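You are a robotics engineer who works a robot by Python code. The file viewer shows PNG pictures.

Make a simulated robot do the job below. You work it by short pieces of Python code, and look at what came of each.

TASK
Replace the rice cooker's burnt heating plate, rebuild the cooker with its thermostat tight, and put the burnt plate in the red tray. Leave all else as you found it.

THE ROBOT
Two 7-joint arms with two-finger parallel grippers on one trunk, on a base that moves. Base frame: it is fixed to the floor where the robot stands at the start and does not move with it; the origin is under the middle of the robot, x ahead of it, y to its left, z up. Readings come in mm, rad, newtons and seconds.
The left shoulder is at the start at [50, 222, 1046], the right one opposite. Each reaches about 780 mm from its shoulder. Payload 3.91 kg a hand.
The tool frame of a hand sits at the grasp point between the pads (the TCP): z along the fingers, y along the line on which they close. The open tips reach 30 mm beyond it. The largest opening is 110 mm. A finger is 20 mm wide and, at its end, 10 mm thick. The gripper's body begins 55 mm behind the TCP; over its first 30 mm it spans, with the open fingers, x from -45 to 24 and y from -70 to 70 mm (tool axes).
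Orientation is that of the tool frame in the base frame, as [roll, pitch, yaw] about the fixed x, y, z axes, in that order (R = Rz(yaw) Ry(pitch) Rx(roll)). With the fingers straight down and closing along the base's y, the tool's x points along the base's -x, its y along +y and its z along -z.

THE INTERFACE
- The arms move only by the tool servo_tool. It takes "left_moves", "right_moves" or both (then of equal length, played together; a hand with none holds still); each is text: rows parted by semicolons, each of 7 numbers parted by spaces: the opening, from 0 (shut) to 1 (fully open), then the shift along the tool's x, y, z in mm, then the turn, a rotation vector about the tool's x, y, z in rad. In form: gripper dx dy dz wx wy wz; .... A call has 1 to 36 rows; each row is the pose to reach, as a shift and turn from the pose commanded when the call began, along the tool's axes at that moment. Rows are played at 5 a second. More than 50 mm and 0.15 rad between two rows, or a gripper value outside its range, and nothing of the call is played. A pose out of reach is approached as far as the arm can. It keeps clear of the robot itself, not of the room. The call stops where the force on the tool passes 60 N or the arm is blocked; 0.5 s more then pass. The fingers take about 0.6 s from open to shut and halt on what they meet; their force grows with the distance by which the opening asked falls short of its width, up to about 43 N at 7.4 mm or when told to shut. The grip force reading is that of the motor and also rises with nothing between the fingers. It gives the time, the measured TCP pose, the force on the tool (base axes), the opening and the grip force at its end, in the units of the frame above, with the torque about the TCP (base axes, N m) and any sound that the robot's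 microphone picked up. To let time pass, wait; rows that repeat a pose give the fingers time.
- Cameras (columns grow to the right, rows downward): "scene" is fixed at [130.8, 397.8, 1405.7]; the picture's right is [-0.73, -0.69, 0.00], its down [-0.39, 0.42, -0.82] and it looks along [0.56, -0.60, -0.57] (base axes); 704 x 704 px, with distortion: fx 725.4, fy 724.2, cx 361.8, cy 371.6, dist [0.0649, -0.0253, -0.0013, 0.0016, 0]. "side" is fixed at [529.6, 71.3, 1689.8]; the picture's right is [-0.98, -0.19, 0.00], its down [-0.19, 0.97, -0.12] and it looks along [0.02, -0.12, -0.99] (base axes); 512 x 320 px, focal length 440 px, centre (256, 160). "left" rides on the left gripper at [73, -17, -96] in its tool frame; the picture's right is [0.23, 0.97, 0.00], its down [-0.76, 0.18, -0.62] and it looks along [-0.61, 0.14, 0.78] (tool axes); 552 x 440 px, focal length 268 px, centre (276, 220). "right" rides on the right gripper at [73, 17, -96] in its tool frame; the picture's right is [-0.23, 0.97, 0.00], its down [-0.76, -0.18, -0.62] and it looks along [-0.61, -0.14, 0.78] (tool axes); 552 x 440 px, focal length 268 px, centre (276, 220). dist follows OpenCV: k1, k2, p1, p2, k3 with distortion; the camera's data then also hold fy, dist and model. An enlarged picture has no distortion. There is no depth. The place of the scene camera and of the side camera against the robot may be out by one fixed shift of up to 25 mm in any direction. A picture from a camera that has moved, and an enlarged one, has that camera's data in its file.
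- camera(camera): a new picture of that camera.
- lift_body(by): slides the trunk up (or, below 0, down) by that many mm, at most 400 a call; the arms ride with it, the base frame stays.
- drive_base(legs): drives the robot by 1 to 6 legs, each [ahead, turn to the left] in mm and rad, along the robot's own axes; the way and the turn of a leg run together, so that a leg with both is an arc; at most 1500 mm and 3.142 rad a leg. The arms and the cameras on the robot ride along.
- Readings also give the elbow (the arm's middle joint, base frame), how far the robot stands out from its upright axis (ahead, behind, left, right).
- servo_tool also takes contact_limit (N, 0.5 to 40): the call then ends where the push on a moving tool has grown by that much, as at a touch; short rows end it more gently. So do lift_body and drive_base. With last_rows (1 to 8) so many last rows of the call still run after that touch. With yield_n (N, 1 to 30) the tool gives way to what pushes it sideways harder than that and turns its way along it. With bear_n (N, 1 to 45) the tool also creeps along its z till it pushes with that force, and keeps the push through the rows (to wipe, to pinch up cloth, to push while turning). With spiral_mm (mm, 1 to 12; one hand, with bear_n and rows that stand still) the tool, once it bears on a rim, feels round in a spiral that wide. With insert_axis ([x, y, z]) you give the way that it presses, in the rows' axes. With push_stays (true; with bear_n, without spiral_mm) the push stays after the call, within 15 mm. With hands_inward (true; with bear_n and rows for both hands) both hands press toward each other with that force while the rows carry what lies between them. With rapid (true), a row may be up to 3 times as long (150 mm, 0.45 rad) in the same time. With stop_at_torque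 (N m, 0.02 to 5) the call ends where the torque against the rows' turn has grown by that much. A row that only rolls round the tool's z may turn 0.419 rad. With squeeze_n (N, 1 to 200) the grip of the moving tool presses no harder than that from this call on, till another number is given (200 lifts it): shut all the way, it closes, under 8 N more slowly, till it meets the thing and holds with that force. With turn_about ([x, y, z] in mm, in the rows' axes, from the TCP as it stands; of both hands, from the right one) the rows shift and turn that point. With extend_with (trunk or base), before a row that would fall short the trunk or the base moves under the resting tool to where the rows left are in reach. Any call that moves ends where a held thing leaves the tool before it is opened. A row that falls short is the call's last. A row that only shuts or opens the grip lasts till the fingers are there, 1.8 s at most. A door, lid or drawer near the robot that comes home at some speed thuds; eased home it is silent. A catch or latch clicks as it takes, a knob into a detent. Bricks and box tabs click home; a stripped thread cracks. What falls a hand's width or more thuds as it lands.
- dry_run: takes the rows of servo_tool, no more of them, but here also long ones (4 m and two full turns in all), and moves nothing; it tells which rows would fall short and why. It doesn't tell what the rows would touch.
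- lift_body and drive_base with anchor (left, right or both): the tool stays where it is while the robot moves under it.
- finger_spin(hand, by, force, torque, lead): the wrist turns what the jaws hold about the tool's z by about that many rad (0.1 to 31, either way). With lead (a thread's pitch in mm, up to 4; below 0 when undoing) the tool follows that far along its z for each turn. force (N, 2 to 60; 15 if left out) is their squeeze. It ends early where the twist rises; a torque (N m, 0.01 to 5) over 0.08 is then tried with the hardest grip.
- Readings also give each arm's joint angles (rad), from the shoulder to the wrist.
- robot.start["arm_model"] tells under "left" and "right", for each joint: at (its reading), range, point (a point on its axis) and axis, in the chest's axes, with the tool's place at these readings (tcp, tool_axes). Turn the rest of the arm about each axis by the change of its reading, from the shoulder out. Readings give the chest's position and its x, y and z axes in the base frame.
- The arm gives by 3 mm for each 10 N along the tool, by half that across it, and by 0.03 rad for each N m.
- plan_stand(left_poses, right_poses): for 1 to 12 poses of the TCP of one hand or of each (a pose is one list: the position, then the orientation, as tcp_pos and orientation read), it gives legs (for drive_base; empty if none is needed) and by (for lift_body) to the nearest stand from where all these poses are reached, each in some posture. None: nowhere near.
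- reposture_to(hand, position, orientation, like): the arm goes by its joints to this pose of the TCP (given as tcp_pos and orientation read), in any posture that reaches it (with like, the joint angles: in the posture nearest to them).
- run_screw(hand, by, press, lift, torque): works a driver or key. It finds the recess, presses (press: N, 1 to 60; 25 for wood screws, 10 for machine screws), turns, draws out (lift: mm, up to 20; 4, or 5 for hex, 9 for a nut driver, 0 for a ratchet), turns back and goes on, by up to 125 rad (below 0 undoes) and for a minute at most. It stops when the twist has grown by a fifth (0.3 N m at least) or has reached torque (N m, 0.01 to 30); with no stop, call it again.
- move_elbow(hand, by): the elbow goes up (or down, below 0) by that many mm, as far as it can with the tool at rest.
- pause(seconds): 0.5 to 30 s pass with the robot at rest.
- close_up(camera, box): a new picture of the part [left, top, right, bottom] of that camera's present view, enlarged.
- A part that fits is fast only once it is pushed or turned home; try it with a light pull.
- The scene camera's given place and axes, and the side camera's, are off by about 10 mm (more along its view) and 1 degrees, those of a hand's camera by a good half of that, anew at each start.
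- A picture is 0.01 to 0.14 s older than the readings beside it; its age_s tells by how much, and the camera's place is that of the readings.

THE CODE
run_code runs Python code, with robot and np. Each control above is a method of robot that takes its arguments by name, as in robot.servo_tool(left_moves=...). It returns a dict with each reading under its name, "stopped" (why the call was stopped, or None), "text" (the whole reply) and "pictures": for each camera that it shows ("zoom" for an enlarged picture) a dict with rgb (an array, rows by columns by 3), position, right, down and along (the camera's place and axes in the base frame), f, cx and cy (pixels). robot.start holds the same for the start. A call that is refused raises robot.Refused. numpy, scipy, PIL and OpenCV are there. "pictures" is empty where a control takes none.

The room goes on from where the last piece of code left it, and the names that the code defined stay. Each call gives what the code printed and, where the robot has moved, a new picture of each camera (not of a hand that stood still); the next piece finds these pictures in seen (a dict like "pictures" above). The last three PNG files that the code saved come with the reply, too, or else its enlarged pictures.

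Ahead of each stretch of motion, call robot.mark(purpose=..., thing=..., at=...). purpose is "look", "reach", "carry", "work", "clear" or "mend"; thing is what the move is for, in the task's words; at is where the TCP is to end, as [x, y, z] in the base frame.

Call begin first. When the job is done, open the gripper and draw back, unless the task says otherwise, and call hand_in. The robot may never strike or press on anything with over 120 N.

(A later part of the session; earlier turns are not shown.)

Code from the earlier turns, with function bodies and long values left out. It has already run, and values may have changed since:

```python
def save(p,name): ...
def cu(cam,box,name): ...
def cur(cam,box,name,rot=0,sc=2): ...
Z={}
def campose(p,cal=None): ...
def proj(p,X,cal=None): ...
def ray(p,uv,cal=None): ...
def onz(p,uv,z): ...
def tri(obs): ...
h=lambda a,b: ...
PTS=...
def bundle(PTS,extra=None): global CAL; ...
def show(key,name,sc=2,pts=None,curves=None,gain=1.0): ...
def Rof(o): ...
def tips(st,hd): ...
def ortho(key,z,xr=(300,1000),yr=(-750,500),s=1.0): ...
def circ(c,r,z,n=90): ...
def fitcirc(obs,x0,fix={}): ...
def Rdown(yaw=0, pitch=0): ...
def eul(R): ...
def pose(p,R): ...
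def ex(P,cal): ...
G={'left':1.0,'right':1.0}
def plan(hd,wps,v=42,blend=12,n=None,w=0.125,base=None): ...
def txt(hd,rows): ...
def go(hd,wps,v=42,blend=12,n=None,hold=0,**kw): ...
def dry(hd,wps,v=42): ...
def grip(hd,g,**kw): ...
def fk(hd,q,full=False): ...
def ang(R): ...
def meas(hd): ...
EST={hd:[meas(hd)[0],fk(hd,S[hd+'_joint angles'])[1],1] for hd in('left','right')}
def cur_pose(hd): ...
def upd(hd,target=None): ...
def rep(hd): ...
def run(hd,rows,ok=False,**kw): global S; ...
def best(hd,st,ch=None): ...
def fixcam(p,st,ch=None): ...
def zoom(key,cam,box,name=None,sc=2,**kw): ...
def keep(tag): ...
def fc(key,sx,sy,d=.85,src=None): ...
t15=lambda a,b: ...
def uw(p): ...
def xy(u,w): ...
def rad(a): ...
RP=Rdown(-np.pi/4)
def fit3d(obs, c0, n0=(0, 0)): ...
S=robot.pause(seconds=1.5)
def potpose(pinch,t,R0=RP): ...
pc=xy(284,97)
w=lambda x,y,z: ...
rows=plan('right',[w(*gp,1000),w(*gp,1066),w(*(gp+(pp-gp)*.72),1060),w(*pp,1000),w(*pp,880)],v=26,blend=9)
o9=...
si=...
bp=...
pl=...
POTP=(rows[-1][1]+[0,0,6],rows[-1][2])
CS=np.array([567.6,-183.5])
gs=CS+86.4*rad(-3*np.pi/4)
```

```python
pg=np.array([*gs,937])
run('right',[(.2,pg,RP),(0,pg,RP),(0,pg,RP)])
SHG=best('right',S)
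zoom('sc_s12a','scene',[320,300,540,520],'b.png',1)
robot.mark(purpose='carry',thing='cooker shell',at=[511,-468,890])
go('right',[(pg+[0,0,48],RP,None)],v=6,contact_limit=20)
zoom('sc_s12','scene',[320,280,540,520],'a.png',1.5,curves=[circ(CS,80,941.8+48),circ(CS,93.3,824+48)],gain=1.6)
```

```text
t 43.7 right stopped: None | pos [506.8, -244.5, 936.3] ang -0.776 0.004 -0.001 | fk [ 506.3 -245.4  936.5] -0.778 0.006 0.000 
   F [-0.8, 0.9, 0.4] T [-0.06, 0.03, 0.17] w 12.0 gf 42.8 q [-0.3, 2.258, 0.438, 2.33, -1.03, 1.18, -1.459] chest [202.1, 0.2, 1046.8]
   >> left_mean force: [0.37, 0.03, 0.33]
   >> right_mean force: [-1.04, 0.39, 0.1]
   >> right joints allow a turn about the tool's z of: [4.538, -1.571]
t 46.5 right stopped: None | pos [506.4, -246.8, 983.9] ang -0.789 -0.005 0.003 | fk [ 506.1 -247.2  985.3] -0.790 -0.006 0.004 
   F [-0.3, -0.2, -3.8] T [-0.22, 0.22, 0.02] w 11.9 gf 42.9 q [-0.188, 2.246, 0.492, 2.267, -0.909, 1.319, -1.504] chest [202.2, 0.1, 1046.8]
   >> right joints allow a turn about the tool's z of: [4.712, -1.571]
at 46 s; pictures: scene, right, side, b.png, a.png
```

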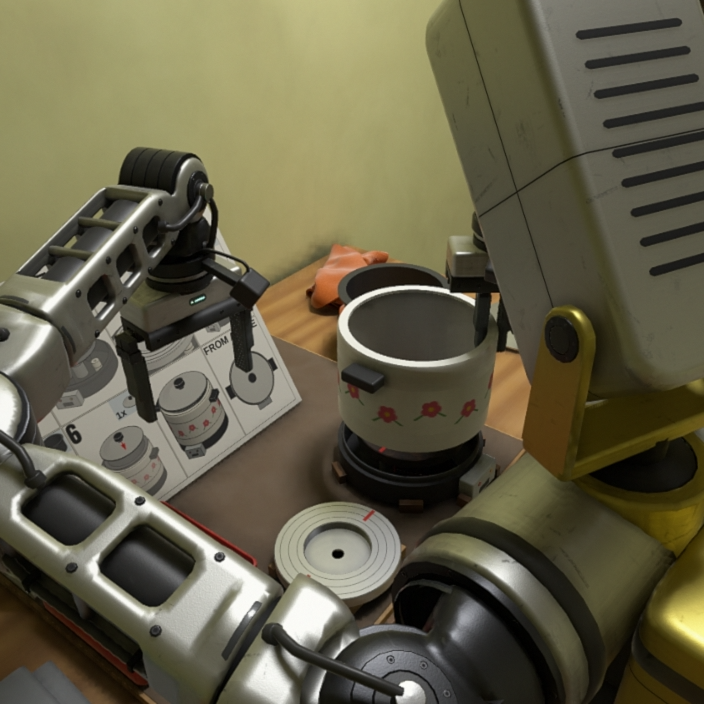

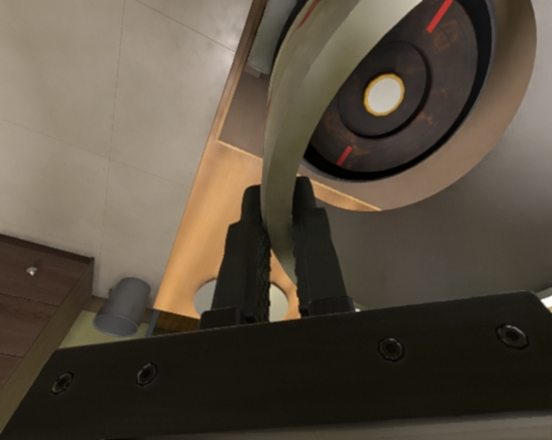

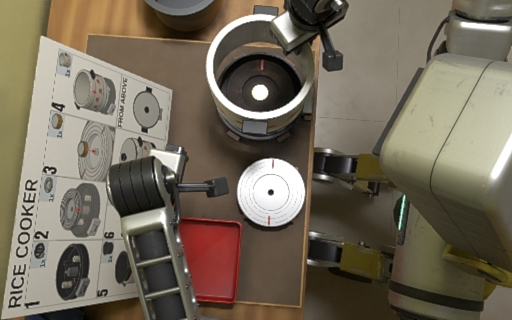

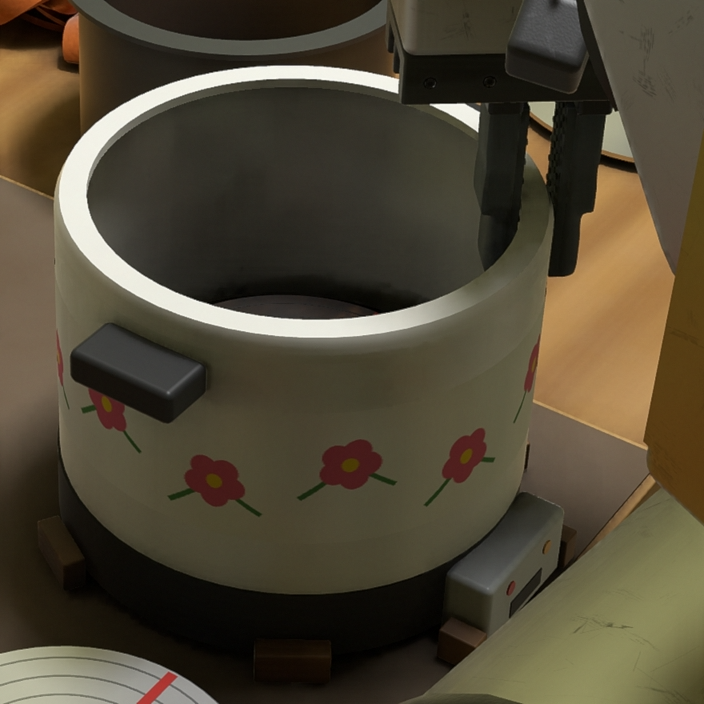

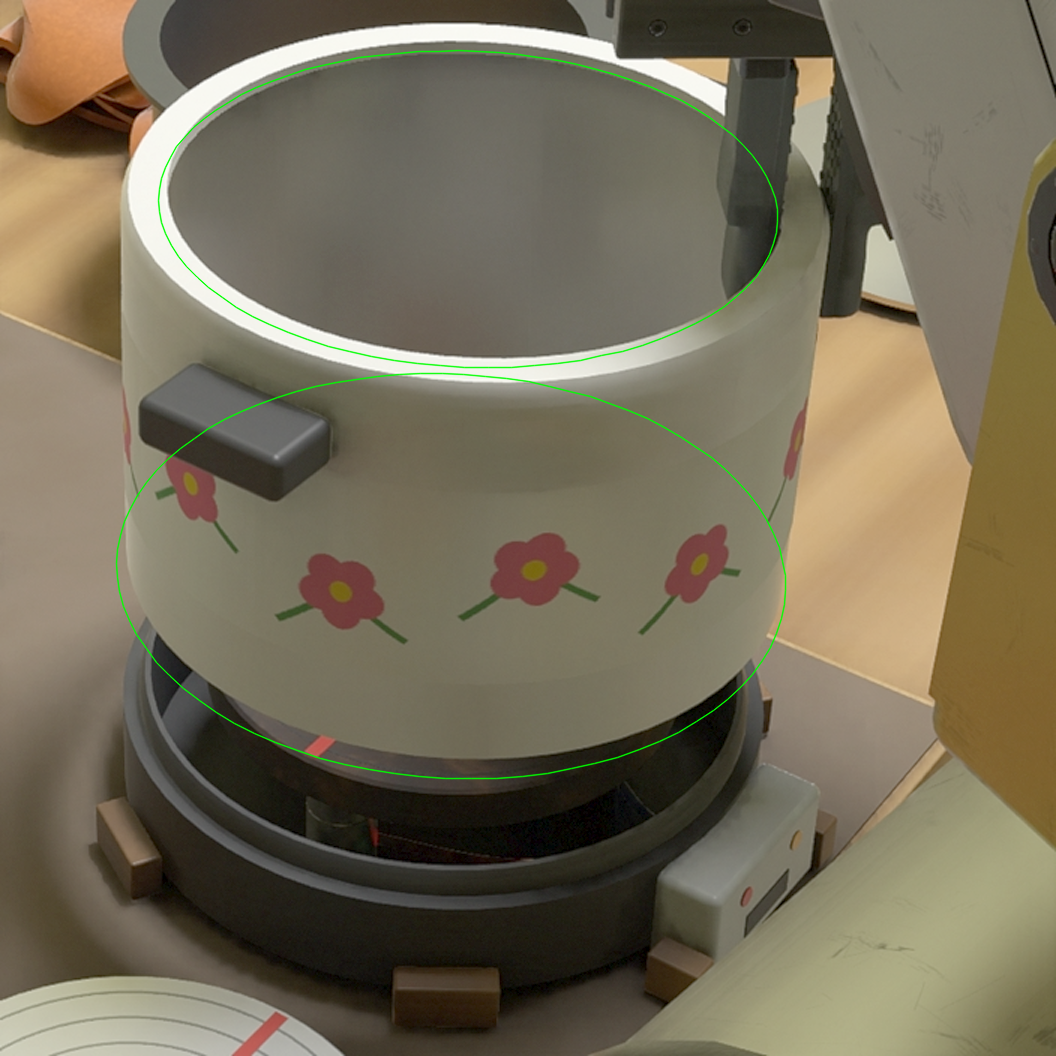

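```python
keep('12')
zoom('r_s12','right',[280,0,552,230])
sp=xy(88,105)-np.array([61,61])
go('right',[([*(gs+(sp-gs)*.75),982],None,None),([*sp,965],None,None),([*sp,900],None,None)],v=28,blend=9)
go('right',[([*sp,884],None,None)],v=3,contact_limit=5,ok=True)
```

```text
t 49.4 right stopped: None | pos [510.1, -468.2, 899.6] ang -0.789 -0.005 0.003 | fk [ 510.3 -468.1  900. ] -0.788 -0.006 0.002 
   F [-0.6, 0.8, -3.7] T [-0.2, 0.26, 0.01] w 12.0 gf 42.9 q [0.546, 1.88, -0.602, 1.967, -1.339, 1.433, -2.142] chest [202.3, 0.0, 1047.0]
   >> right joints allow a turn about the tool's z of: [5.585, -0.873]
t 51.3 right stopped: stopped in row 7 (right hand): the force on the tool changed by as much as was asked; the commanded pose now lies on the row's line, as far along as the tool got | pos [510.2, -468.0, 890.6] ang -0.789 -0.005 0.003 | fk [ 509.8 -468.3  890.9] -0.789 -0.006 0.002 
   F [0.1, 0.2, -2.3] T [-0.21, 0.17, 0.0] w 12.0 gf 42.8 q [0.541, 1.878, -0.627, 1.972, -1.351, 1.405, -2.14] chest [202.3, 0.1, 1047.0]
   >> right joints allow a turn about the tool's z of: [5.585, -0.873]
   >> stopped in row 7 (right hand): the force on the tool changed by as much as was asked; the commanded pose now lies on the row's line, as far along as the tool got
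at 51 s; pictures: scene, right, side, 096_zoom.png
```

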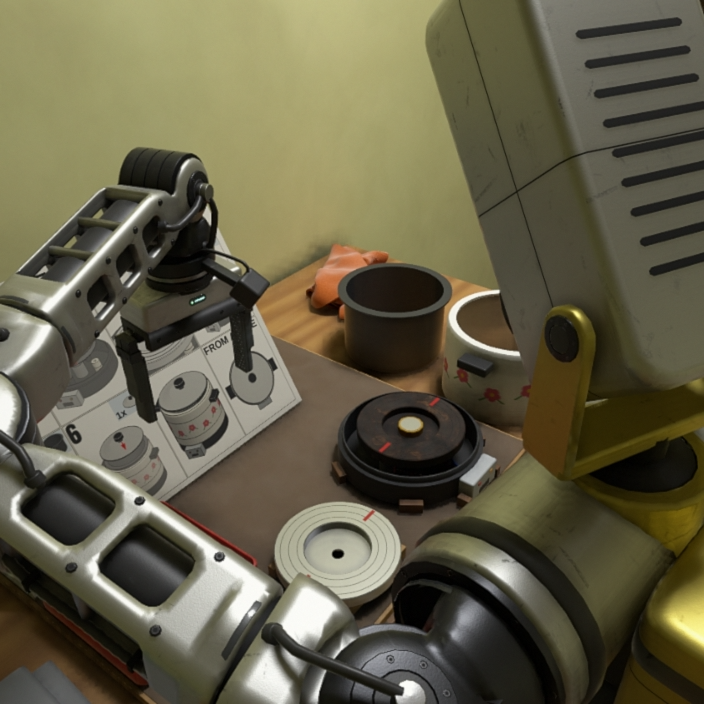

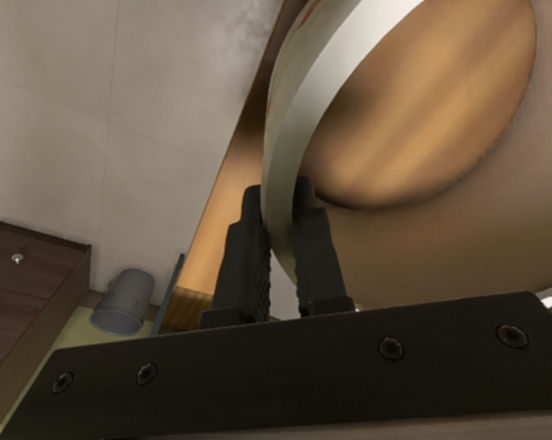

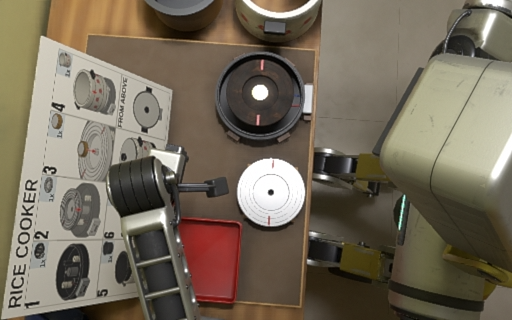

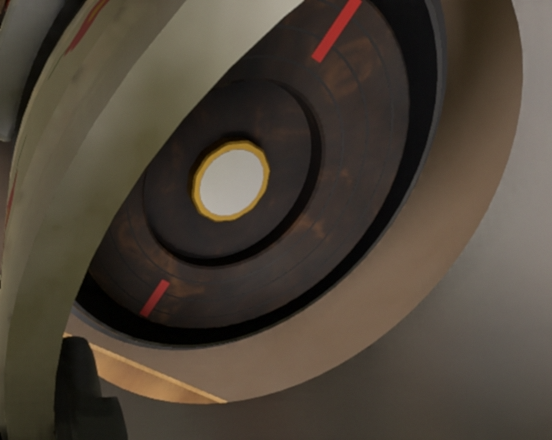

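```python
keep('13')
zoom('sc_b13','scene',[325,365,505,525],'a.png',1.5,gain=1.7)
zoom('sd_b13','side',[190,48,340,144],'b.png',2,gain=1.4)
zoom('sc_t13','scene',[375,390,447,462],'c.png',1,gain=1.9)
```

```text
at 51 s; pictures: a.png, b.png, c.png
```

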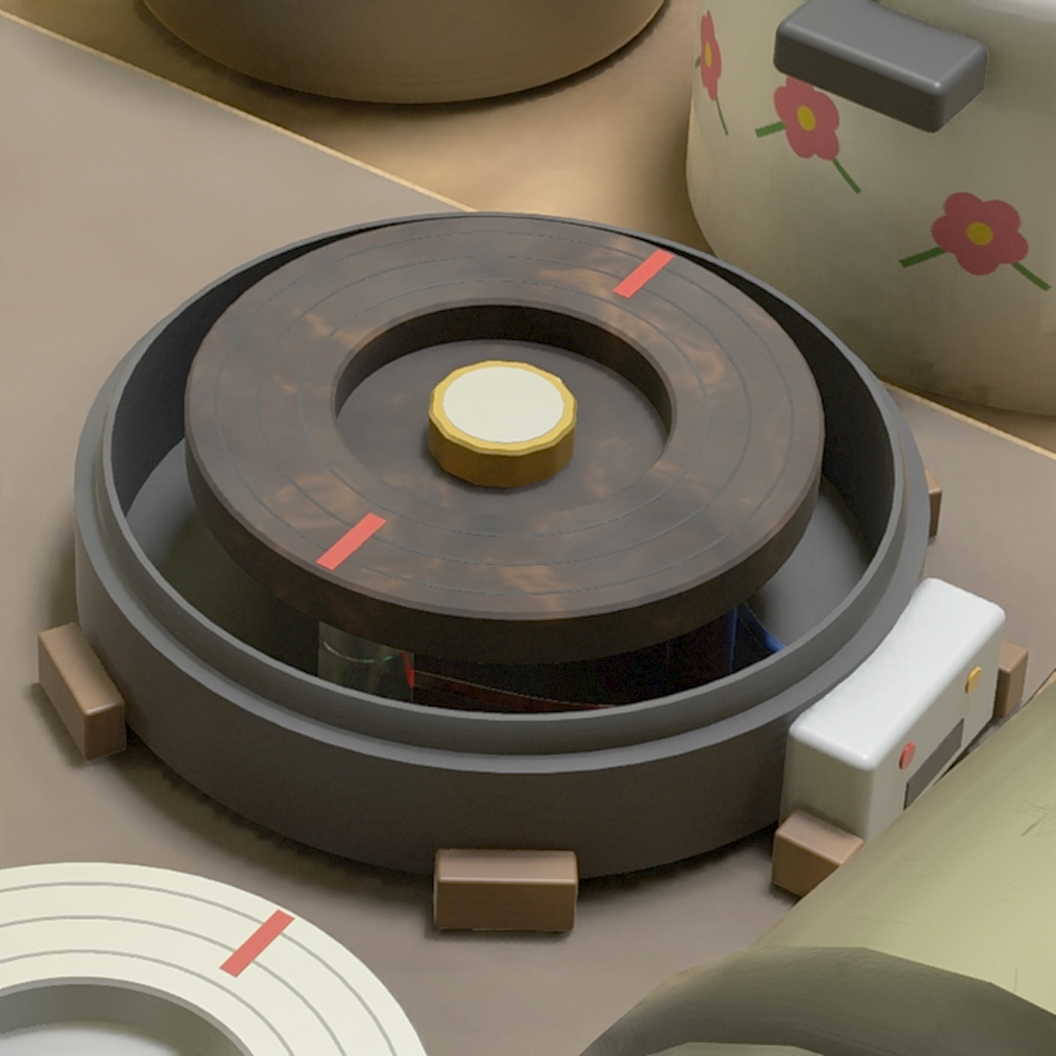

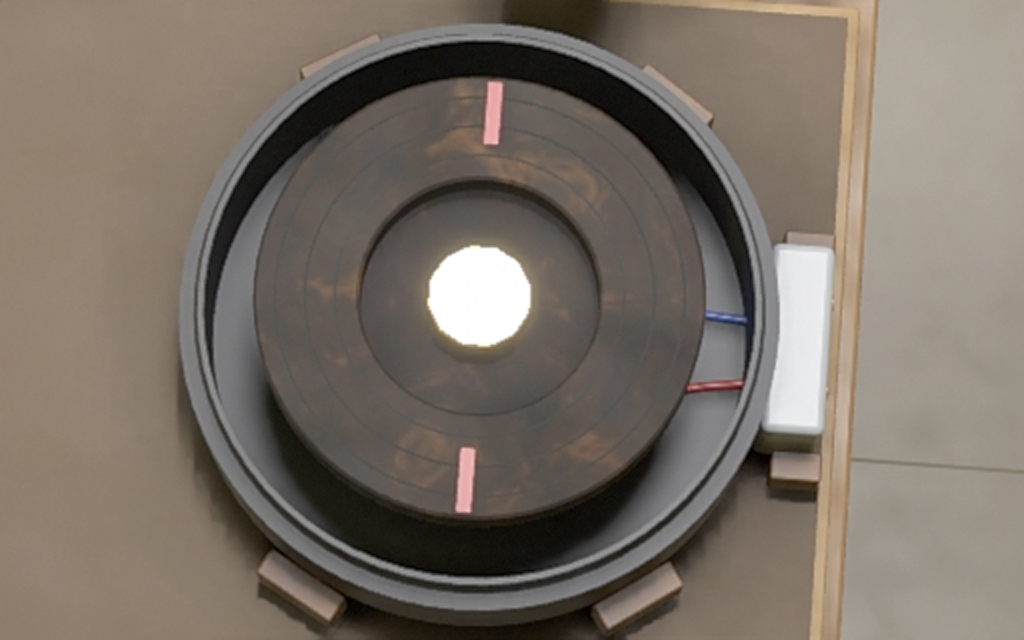

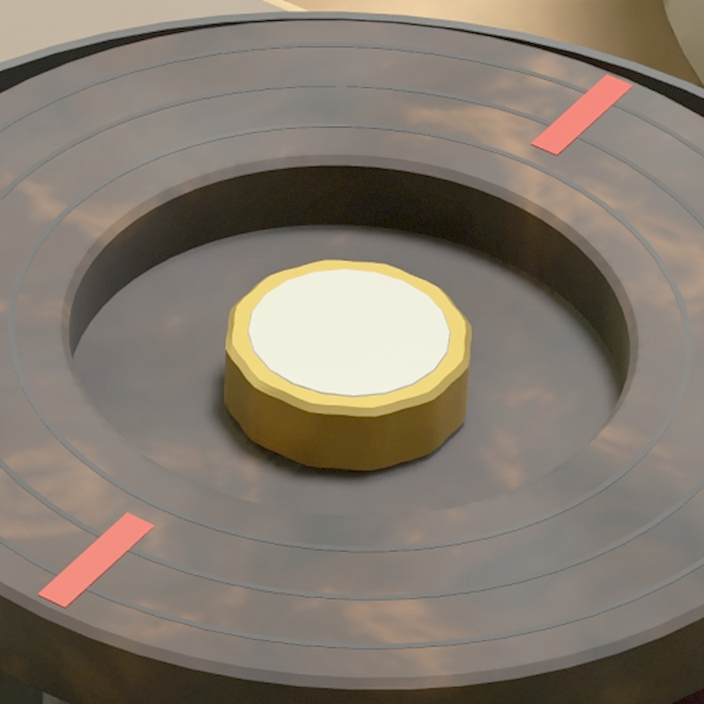

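```python
PTS['th']=[('sc_t13',(349,331)),('sd_b13',h(479.5,296)),('r_s12',(231.3,182.5))]
PTS['bAi']=[('sc_t13',(544,150)),('sd_b13',h(491,144.5)),('r_s12',(164.5,281))]
PTS['bAo']=[('sc_t13',(620,78.5)),('sd_b13',h(495.5,82.5)),('r_s12',(144.5,316))]
PTS['bBi']=[('sc_t13',(142,519)),('sd_b13',h(468,447.5)),('r_s12',(316,60))]
PTS['bBo']=[('sc_t13',(51,601.5)),('sd_b13',h(463.5,512.5))]
for k in ('th','bAi','bAo','bBi','bBo'): print(k,*tri(PTS[k]))
ex1=ex
def ex(P,cal): return ex1(P,cal)+[(P[k][2]-P['bAi'][2])/.3 for k in('bAo','bBi','bBo')]
P=bundle(PTS,ex)
for k in ('th','bAi','bAo','bBi','bBo','Ao','Bo','hole','knob'): print(k,*tri(PTS[k]))
def angm(a,b): d=b-a; return np.arctan2(d[1],d[0])-np.pi/2
print('burnt yaw',angm(P['bAo'],P['bBo']),'new yaw',angm(P['Ao'],P['Bo']))
TH=P['th']; zp=np.mean([P[k][2] for k in('bAi','bAo','bBi','bBo')])
print('well',fitcirc([('sc_t13',u) for u in [(69,325),(350,166),(628,340)]]+[('sd_b13',h(*u)) for u in [(361,297),(598,297),(480,181),(480,413)]],[*TH[:2],zp,36],{2:zp-.8}))
print('well floor',fitcirc([('sc_t13',u) for u in [(350,225),(150,277),(550,280),(100,320)]],[*TH[:2],zp-10,36],{0:TH[0],1:TH[1],3:36}))
print('nut',fitcirc([('sc_t13',u) for u in [(225,343),(471,345),(350,415)]],[*TH[:2],zp,15],{0:TH[0],1:TH[1],2:TH[2]-1}))
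sp_o=[('sd_b13',h(*u)) for u in [(194,310),(766,310),(480,33),(478,588)]]+[('sc_b13',t15(*u)) for u in [(102,455),(904,470),(490,722),(500,211)]]
print('spigot',fitcirc(sp_o,[*TH[:2],830,88]))
sh_o=[('sd_b13',h(*u)) for u in [(179,315),(779,315),(480,23),(478,610)]]+[('sc_b13',t15(*u)) for u in [(75,485),(928,500),(490,772),(250,712)]]
print('ledge',fitcirc(sh_o,[*TH[:2],824,93]))
for yaw in (-1.2,-1.5): dry('right',[([*sp,945],None,.3),([540,-300,950],Rdown(-1.1),None),([*TH[:2],930],Rdown(yaw),.36),([*TH[:2],865],None,None)])
```

```text
th [ 567.5 -183.1  844.9] [0.5, 0.7, 1.1]
bAi [ 573.3 -230.3  844.8] [0.8, 0.6, 1.3]
bAo [ 575.9 -249.1  845.6] [0.3, 0.4, 0.6]
bBi [ 562.1 -136.8  845.2] [0.3, 0.5, 0.7]
bBo [ 560.  -117.3  845.5] [0.1, 0.1]
scene [ 20.  -13.5   1.6] [ 0.5 -0.1 -0. ]
side [  8.8 -12.8  -8.6] [ 0.3 -0.3 -0. ]
left [1.4 0.8 0.5] [ 0.   0.1 -0. ]
right [-2.6 -7.7  3.6] [-0.1  0.2 -0.3]
cost 45.09611239352172
th [ 567.  -182.6  844.9] [0.2, 0.4, 0.6]
bAi [ 572.8 -229.7  844.8] [0.5, 0.4, 0.7]
bAo [ 575.3 -248.5  845.7] [0.2, 0.1, 0.1]
bBi [ 561.7 -136.3  845.3] [0.0, 0.2, 0.2]
bBo [ 559.3 -116.8  845.5] [0.1, 0.1]
Ao [515.9 -58.4 819.8] [0.3, 0.3, 0.6, 0.4]
Bo [500.1  72.5 819.7] [0.4, 0.2, 0.5]
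hole [507.9   6.9 808.6] [0.2, 0.3, 0.5, 0.6]
knob [ 567.8 -181.9  992.6] [0.2, 0.1, 0.3, 0.4]
burnt yaw 0.12180754353715217 new yaw 0.12047111231134888
well (array([ 567.4, -182.7,  844.5,   35.7]), 0.14)
well floor (array([ 566.7, -182.4,  834.6,   36. ]), 0.81)
nut (array([ 566.7, -182.4,  843.8,   15.5]), 0.44)
spigot (array([ 567.2, -182.7,  833.2,   86.4]), 0.41)
ledge (array([ 567.7, -183.2,  824.6,   92.1]), 0.25)
12 every row is in reach
13 every row is in reach
at 51 s; pictures: scene, side
```

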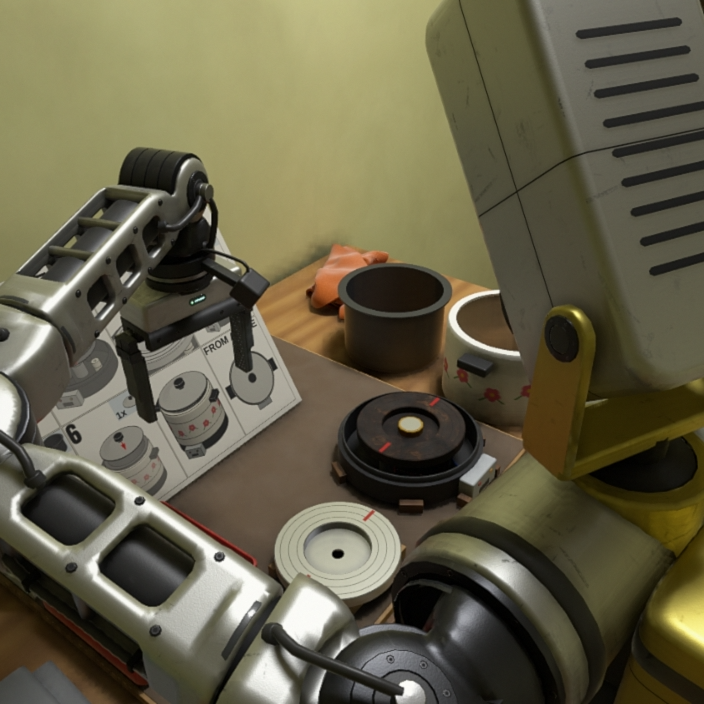

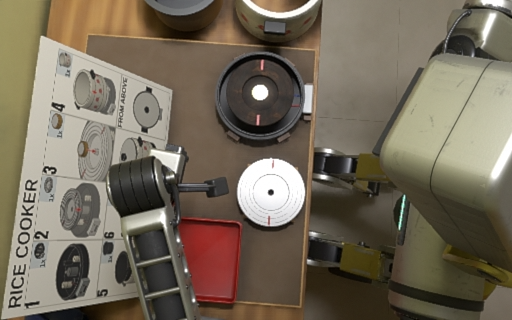

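```python
vs=[onz(Z['sc_t13'],u,844) for u in [(325,260),(389,264),(430,402),(371,416),(307,411),(252,385),(225,345),(270,274)]]
a=np.array([np.arctan2(v[1]-TH[1],v[0]-TH[0]) for v in vs]); print(np.degrees(a)%30)
a0=np.angle(np.exp(12j*a).mean())/12
yawT=a0+np.pi/12-np.pi/2; yawT-=np.round((yawT+1.45)/(np.pi/6))*np.pi/6; print(yawT)
TH=np.array([567.2,-182.7,844.9])
SHP=best('right',S)
robot.mark(purpose='clear',thing='cooker shell',at=[510,-468,945])
grip('right',.28)
SHP2=best('right',S)
robot.mark(purpose='reach',thing='thermostat',at=[567,-183,866])
go('right',[([510,-468,955],None,None),([535,-330,958],Rdown(-1.1),.33),([*TH[:2],940],Rdown(yawT),.355),([*TH[:2],884],None,None)],v=36,blend=10)
zoom('r_t14','right',[160,80,400,270],'a.png',curves=[circ(TH,15.5,844),circ(TH,36,844.5)],gain=1.5)
```

```text
[21.4 22.6 20.2 20.  19.8 18.6 17.1 18.7]
-1.4870045321946839
t 51.8 right stopped: None | pos [512.5, -467.0, 890.6] ang -0.789 -0.005 0.003 | fk [ 511.2 -467.4  890.5] -0.789 -0.007 0.004 
   F [0.2, 0.6, 0.4] T [0.01, -0.03, 0.01] w 31.2 gf 0.1 q [0.538, 1.871, -0.621, 1.97, -1.354, 1.408, -2.136] chest [202.1, 0.2, 1047.1]
   >> left_mean force: [-0.04, 0.32, 0.09]
   >> right_mean force: [0.1, -0.31, -0.61]
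   >> right joints allow a turn about the tool's z of: [5.585, -0.873]
t 55.0 right stopped: None | pos [566.8, -181.3, 883.3] ang -1.490 0.003 0.001 | fk [ 566.1 -182.5  882.9] -1.488 0.003 -0.000 
   F [0.5, 0.2, -0.7] T [0.02, 0.02, -0.02] w 39.9 gf 0.0 q [-0.834, 2.416, 0.798, 2.135, -1.206, 1.121, -0.541] chest [202.2, 0.2, 1047.0]
   >> right joints allow a turn about the tool's z of: [3.665, -2.443]
at 55 s; pictures: scene, right, side, a.png
```

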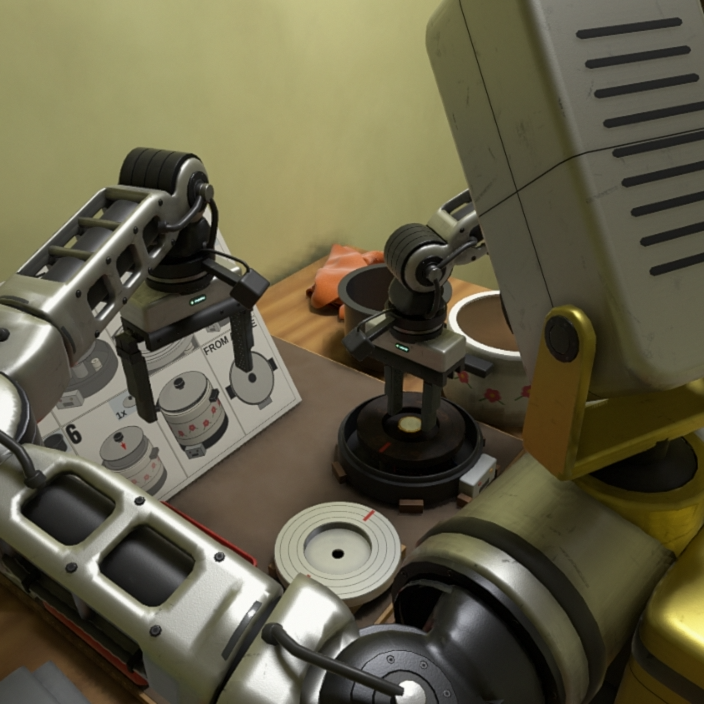

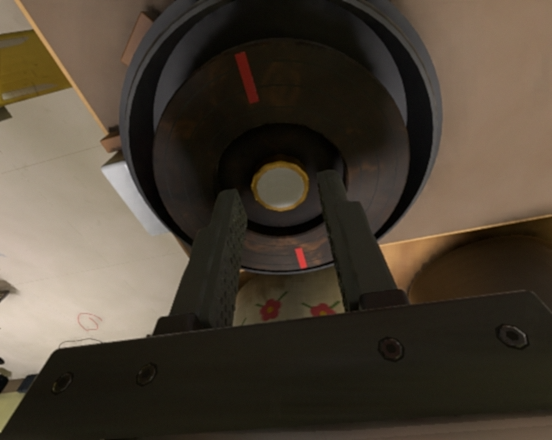

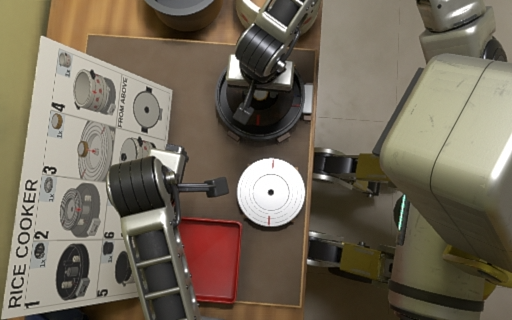

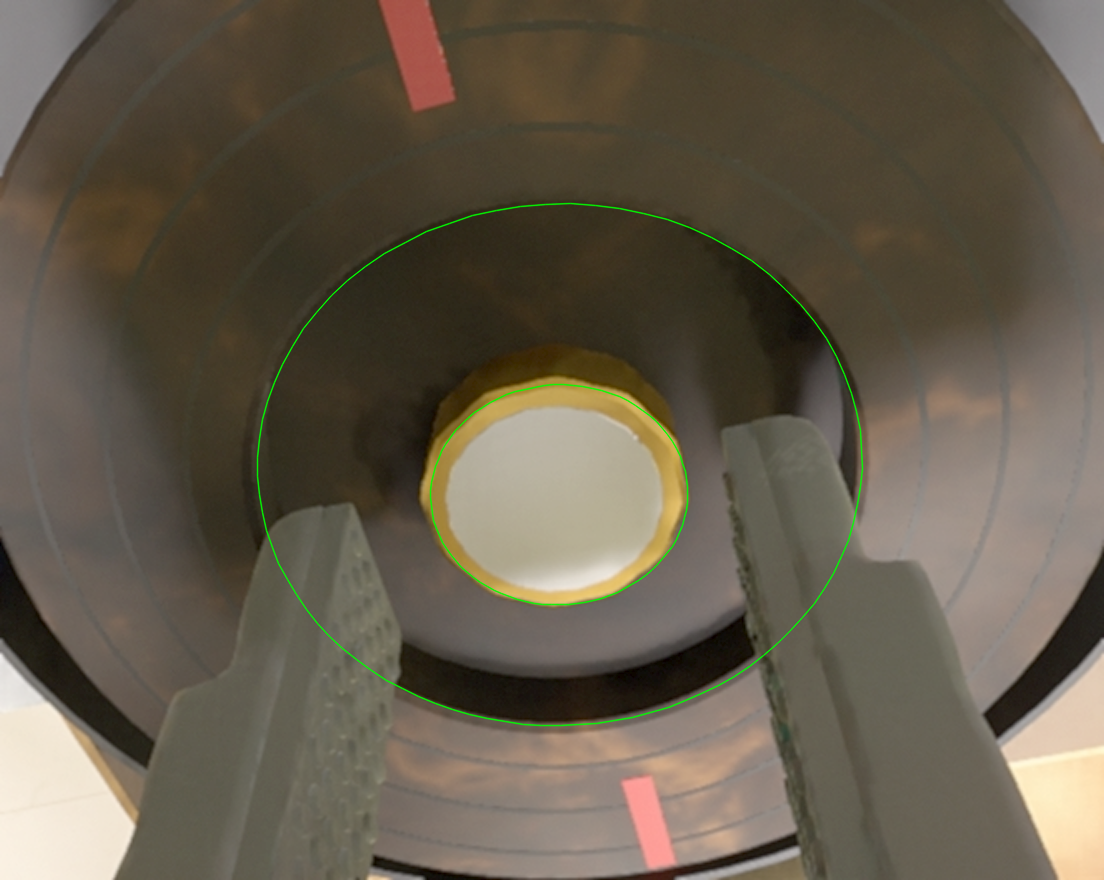

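```python
keep('14')
def sync(hd): 
    p,R=best(hd,S); EST[hd]=[p,R,2]
TH=np.array([566.7,-182.4,844.9]); RT=Rdown(yawT)
print(EST['right'][0],best('right',S)[0]); sync('right')
go('right',[([*TH[:2],866.3],RT,.35)],v=6,contact_limit=8)
zoom('r_t15','right',[160,80,400,270],'a.png',curves=[circ(TH,15.5,844),circ(TH,36,844.5)],gain=1.5)
robot.mark(purpose='work',thing='thermostat',at=[567,-182,868])
S=robot.finger_spin(hand='right',by=-4.0,force=25,torque=1.0,lead=-2); sync('right'); rep('right')
zoom('sc_t15','scene',[375,390,447,462],'b.png',1,gain=1.9)
zoom('r_t16','right',[160,80,400,270],'c.png',curves=[circ(TH,15.5,844),circ(TH,36,844.5)],gain=1.5)
```

```text
[ 567.1 -182.2  883.8] [ 566.4 -182.   883.1]
t 56.3 right stopped: None | pos [566.7, -182.0, 866.6] ang -1.488 0.001 -0.001 | fk [ 566.3 -182.9  866.5] -1.487 0.003 -0.002 
   F [0.6, 0.2, -0.2] T [0.01, 0.02, 0.04] w 39.9 gf 0.1 q [-0.866, 2.429, 0.773, 2.138, -1.246, 1.08, -0.524] chest [202.1, 0.2, 1047.0]
   >> right joints allow a turn about the tool's z of: [3.491, -2.443]
t 67.3 right stopped: None | pos [568.1, -182.0, 870.1] ang -0.645 -0.006 -0.001 | fk [ 566.5 -182.6  869.2] -0.644 -0.004 -0.002 
   F [0.9, -0.2, -0.5] T [-0.03, 0.01, 0.03] w 47.3 gf 0.1 q [-0.86, 2.426, 0.778, 2.142, -1.248, 1.084, -1.363] chest [202.1, 0.2, 1047.1]
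   >> left_mean force: [0.18, 0.36, 0.2]
   >> right_mean force: [-0.02, 0.33, -1.31]
   >> fingers rolled: -3.997
   >> strokes: 3
at 67 s; pictures: scene, right, side, a.png, b.png, c.png
```

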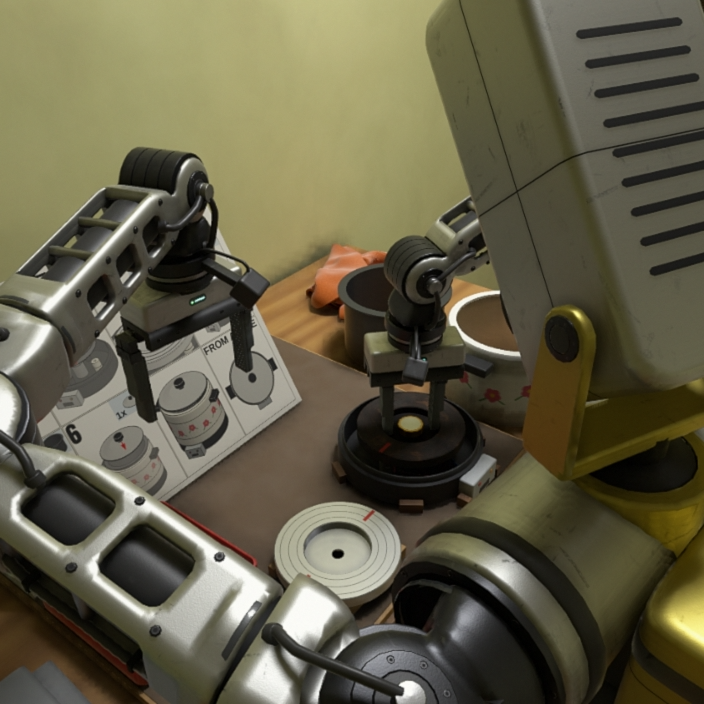

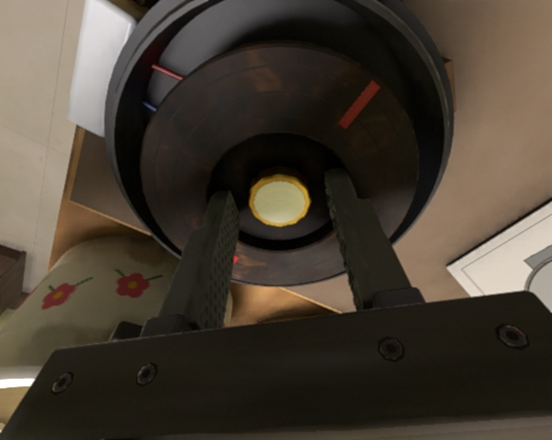

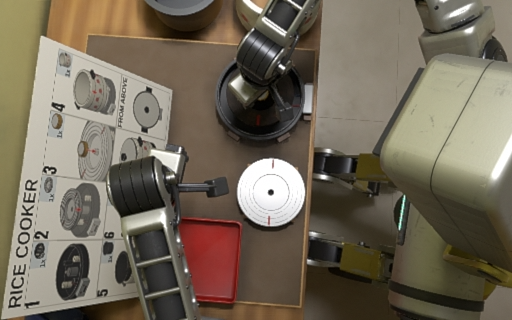

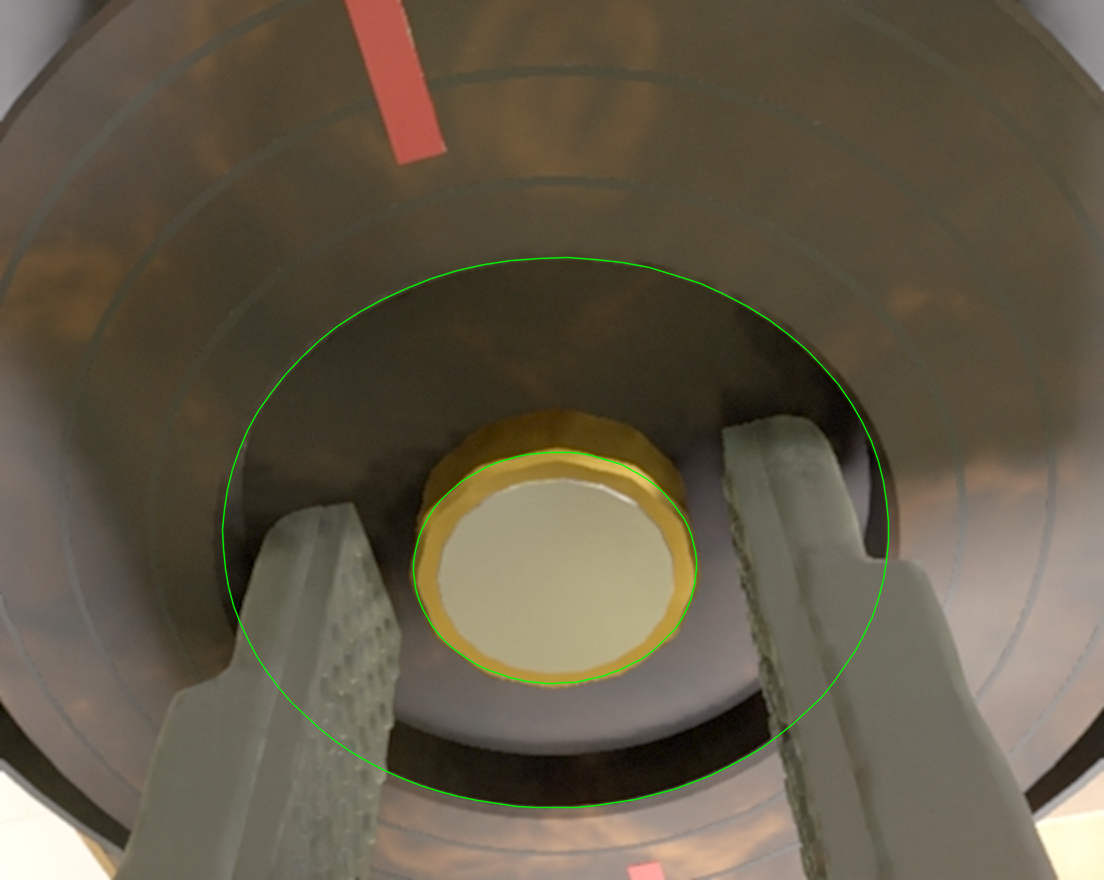

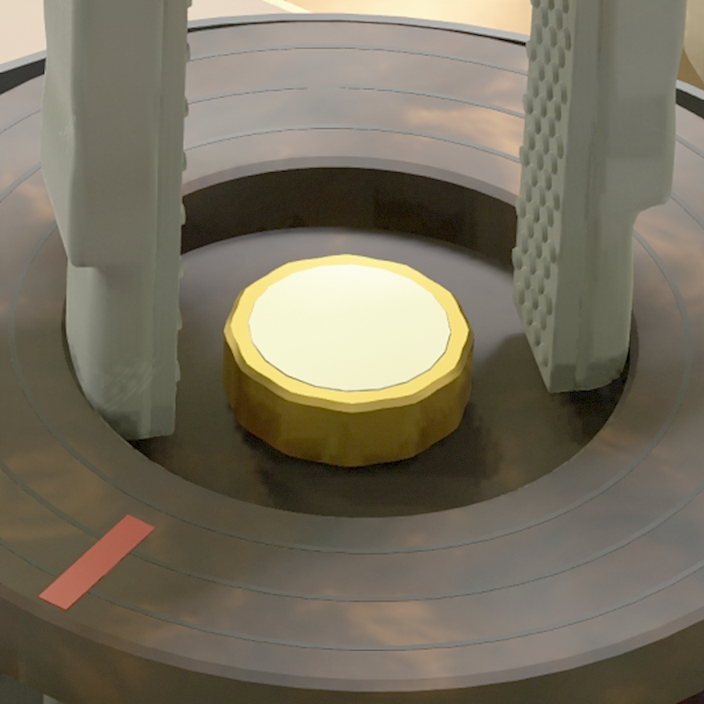

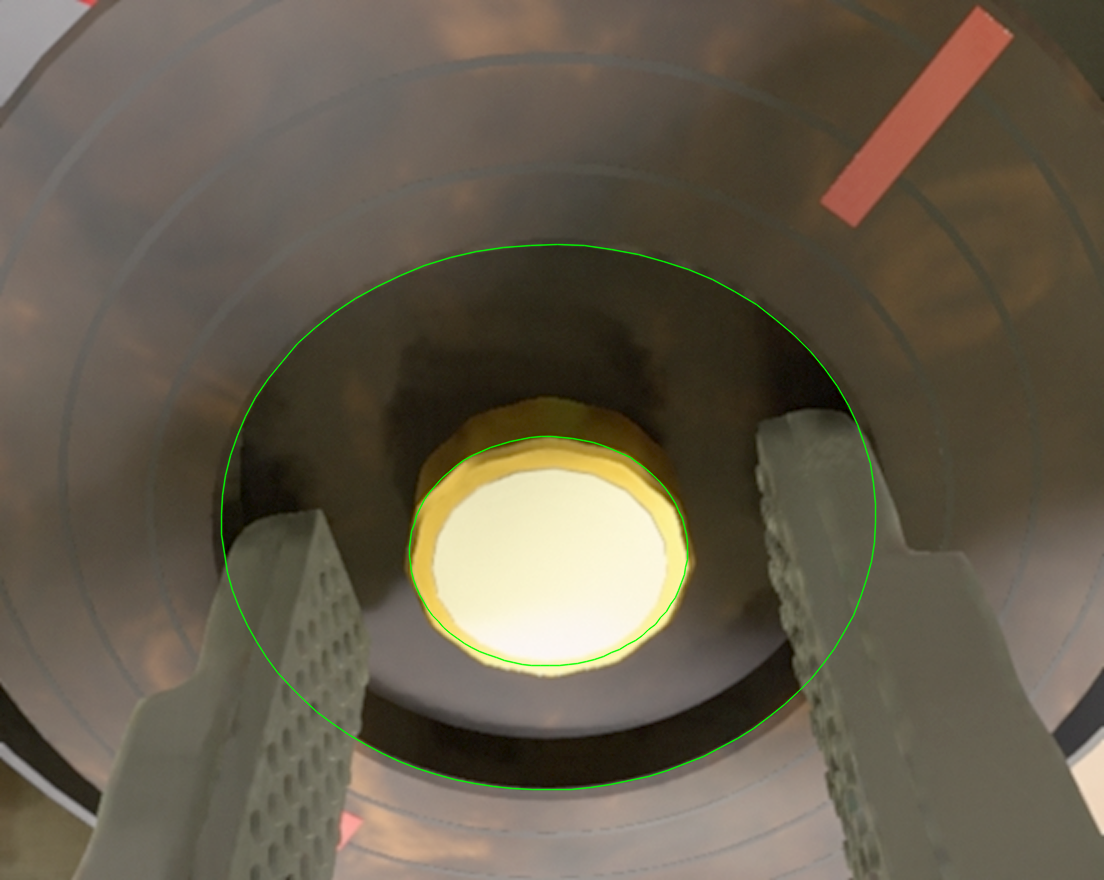

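```python
robot.mark(purpose='work',thing='thermostat',at=[567,-182,873])
go('right',[([*TH[:2],869],Rdown(-.7),.35),([*TH[:2],867.3],RT,.35)],n=4,blend=0)
S=robot.finger_spin(hand='right',by=-25,force=25,torque=1.0,lead=-2); sync('right'); rep('right')
zoom('sc_t17','scene',[375,385,447,457],'b.png',1,gain=1.9)
zoom('r_t17','right',[160,80,400,270],'c.png',curves=[circ(TH,15.5,844),circ(TH,36,844.5)],gain=1.5)
```

```text
t 68.5 right stopped: None | pos [566.1, -181.5, 867.4] ang -1.490 -0.002 0.000 | fk [ 566.7 -182.2  866.8] -1.491 0.000 -0.000 
   F [0.1, -0.4, 0.6] T [0.0, -0.01, 0.02] w 38.4 gf 0.0 q [-0.841, 2.45, 0.742, 2.138, -1.227, 1.051, -0.529] chest [202.8, -0.3, 1047.6]
   >> right joints allow a turn about the tool's z of: [3.491, -2.443]
t 107.3 right stopped: it has come off its thread and is still held | pos [567.6, -182.6, 877.1] ang 0.610 -0.002 0.009 | fk [ 566.6 -182.7  875.9] 0.611 -0.000 0.008 
   F [-0.4, -0.3, 0.1] T [-0.02, 0.02, 0.0] w 29.9 gf 24.5 q [-0.918, 2.367, 0.876, 2.138, -1.272, 1.166, -2.611] chest [202.8, -0.4, 1047.6]
   >> fingers rolled: -17.802
   >> strokes: 7
   >> stopped: it has come off its thread and is still held
at 107 s; pictures: scene, right, side, b.png, c.png
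```

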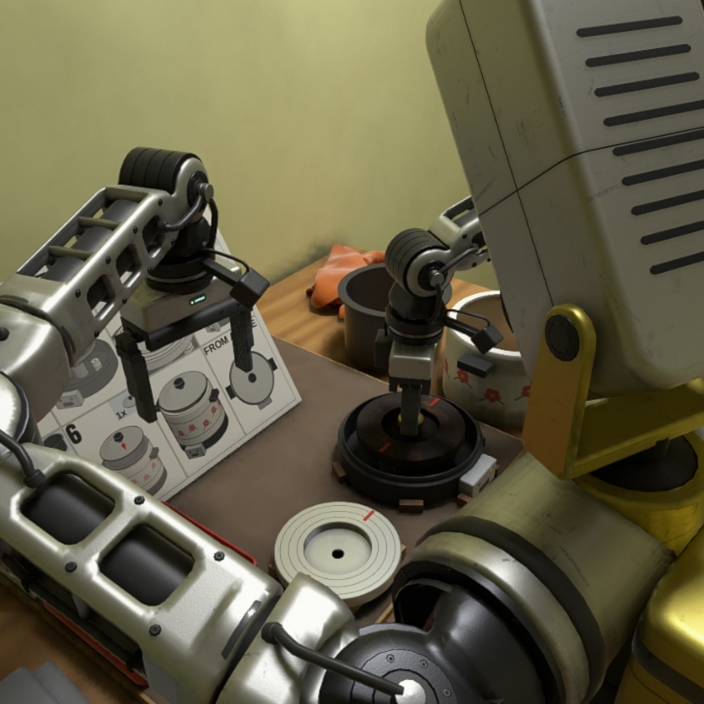

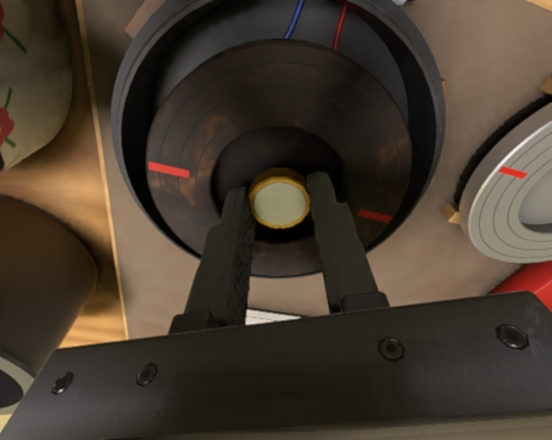

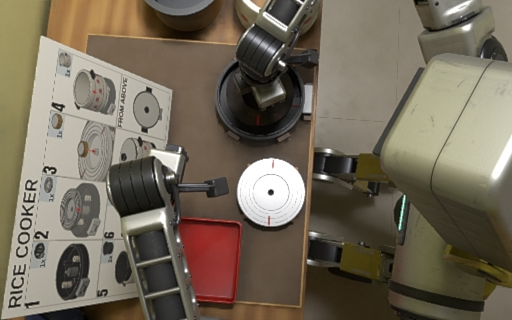

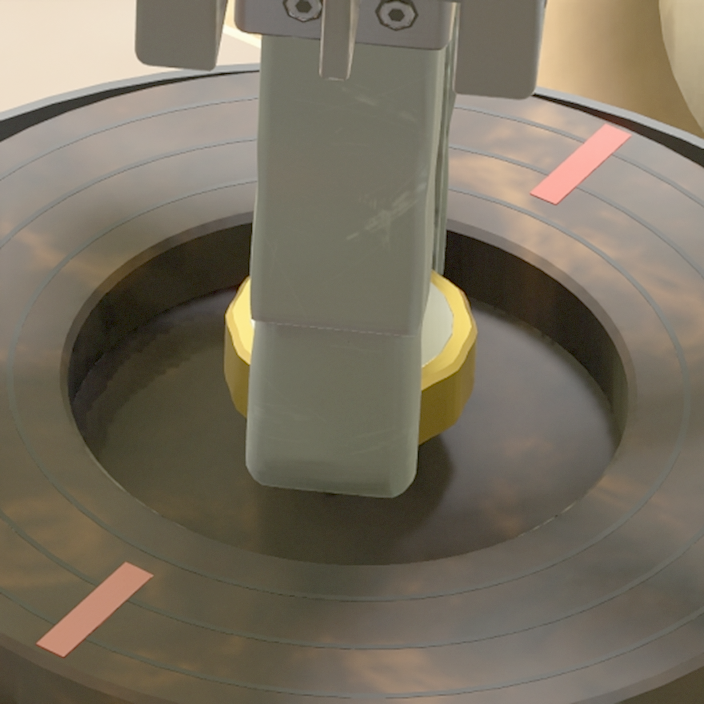

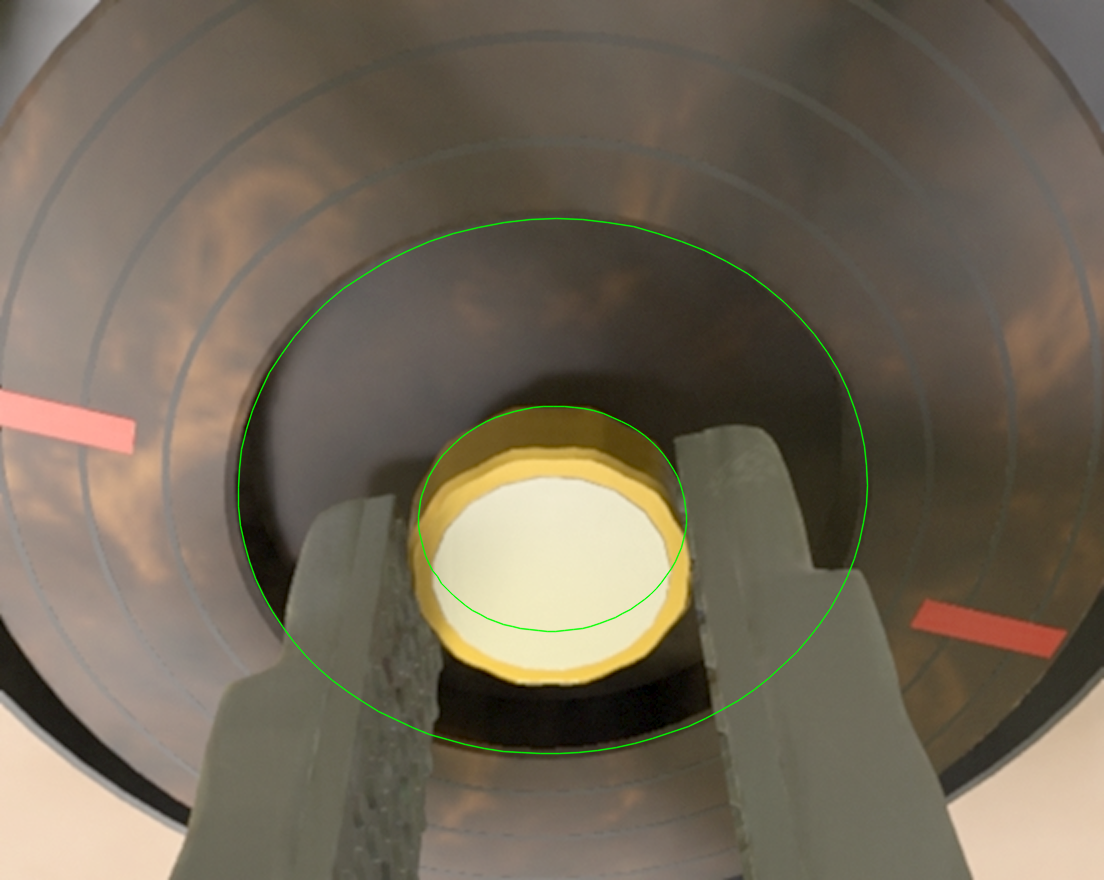

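```python
keep('17'); THOFF=best('right',S); G['right']=0.
robot.mark(purpose='carry',thing='thermostat',at=[700,-262,880])
wp=[([*TH[:2],900],None,0),([700,-262,900],Rdown(.05),None),([700,-262,880],None,None)]
dry('right',wp)
go('right',wp,v=22,blend=6)
zoom('sc_t18','scene',[375,390,447,462],'a.png',1,gain=1.9)
zoom('r_t18','right',[160,80,400,270],'b.png',gain=1.5)
zoom('sd_tr','side',[130,205,290,305],'c.png',gain=1.3)
```

```text
8 every row is in reach
t 110.2 right stopped: None | pos [700.8, -261.8, 882.3] ang 0.049 -0.001 -0.001 | fk [ 700.2 -261.9  880.5] 0.050 -0.001 0.002 
   F [-0.4, -0.4, -1.3] T [0.0, -0.01, -0.03] w 29.6 gf 42.1 q [-1.042, 2.435, 0.84, 1.532, -1.138, 1.246, -2.585] chest [203.8, 0.1, 1048.1]
   >> right joints allow a turn about the tool's z of: [5.585, -0.349]
at 110 s; pictures: scene, right, side, a.png, b.png, c.png
```

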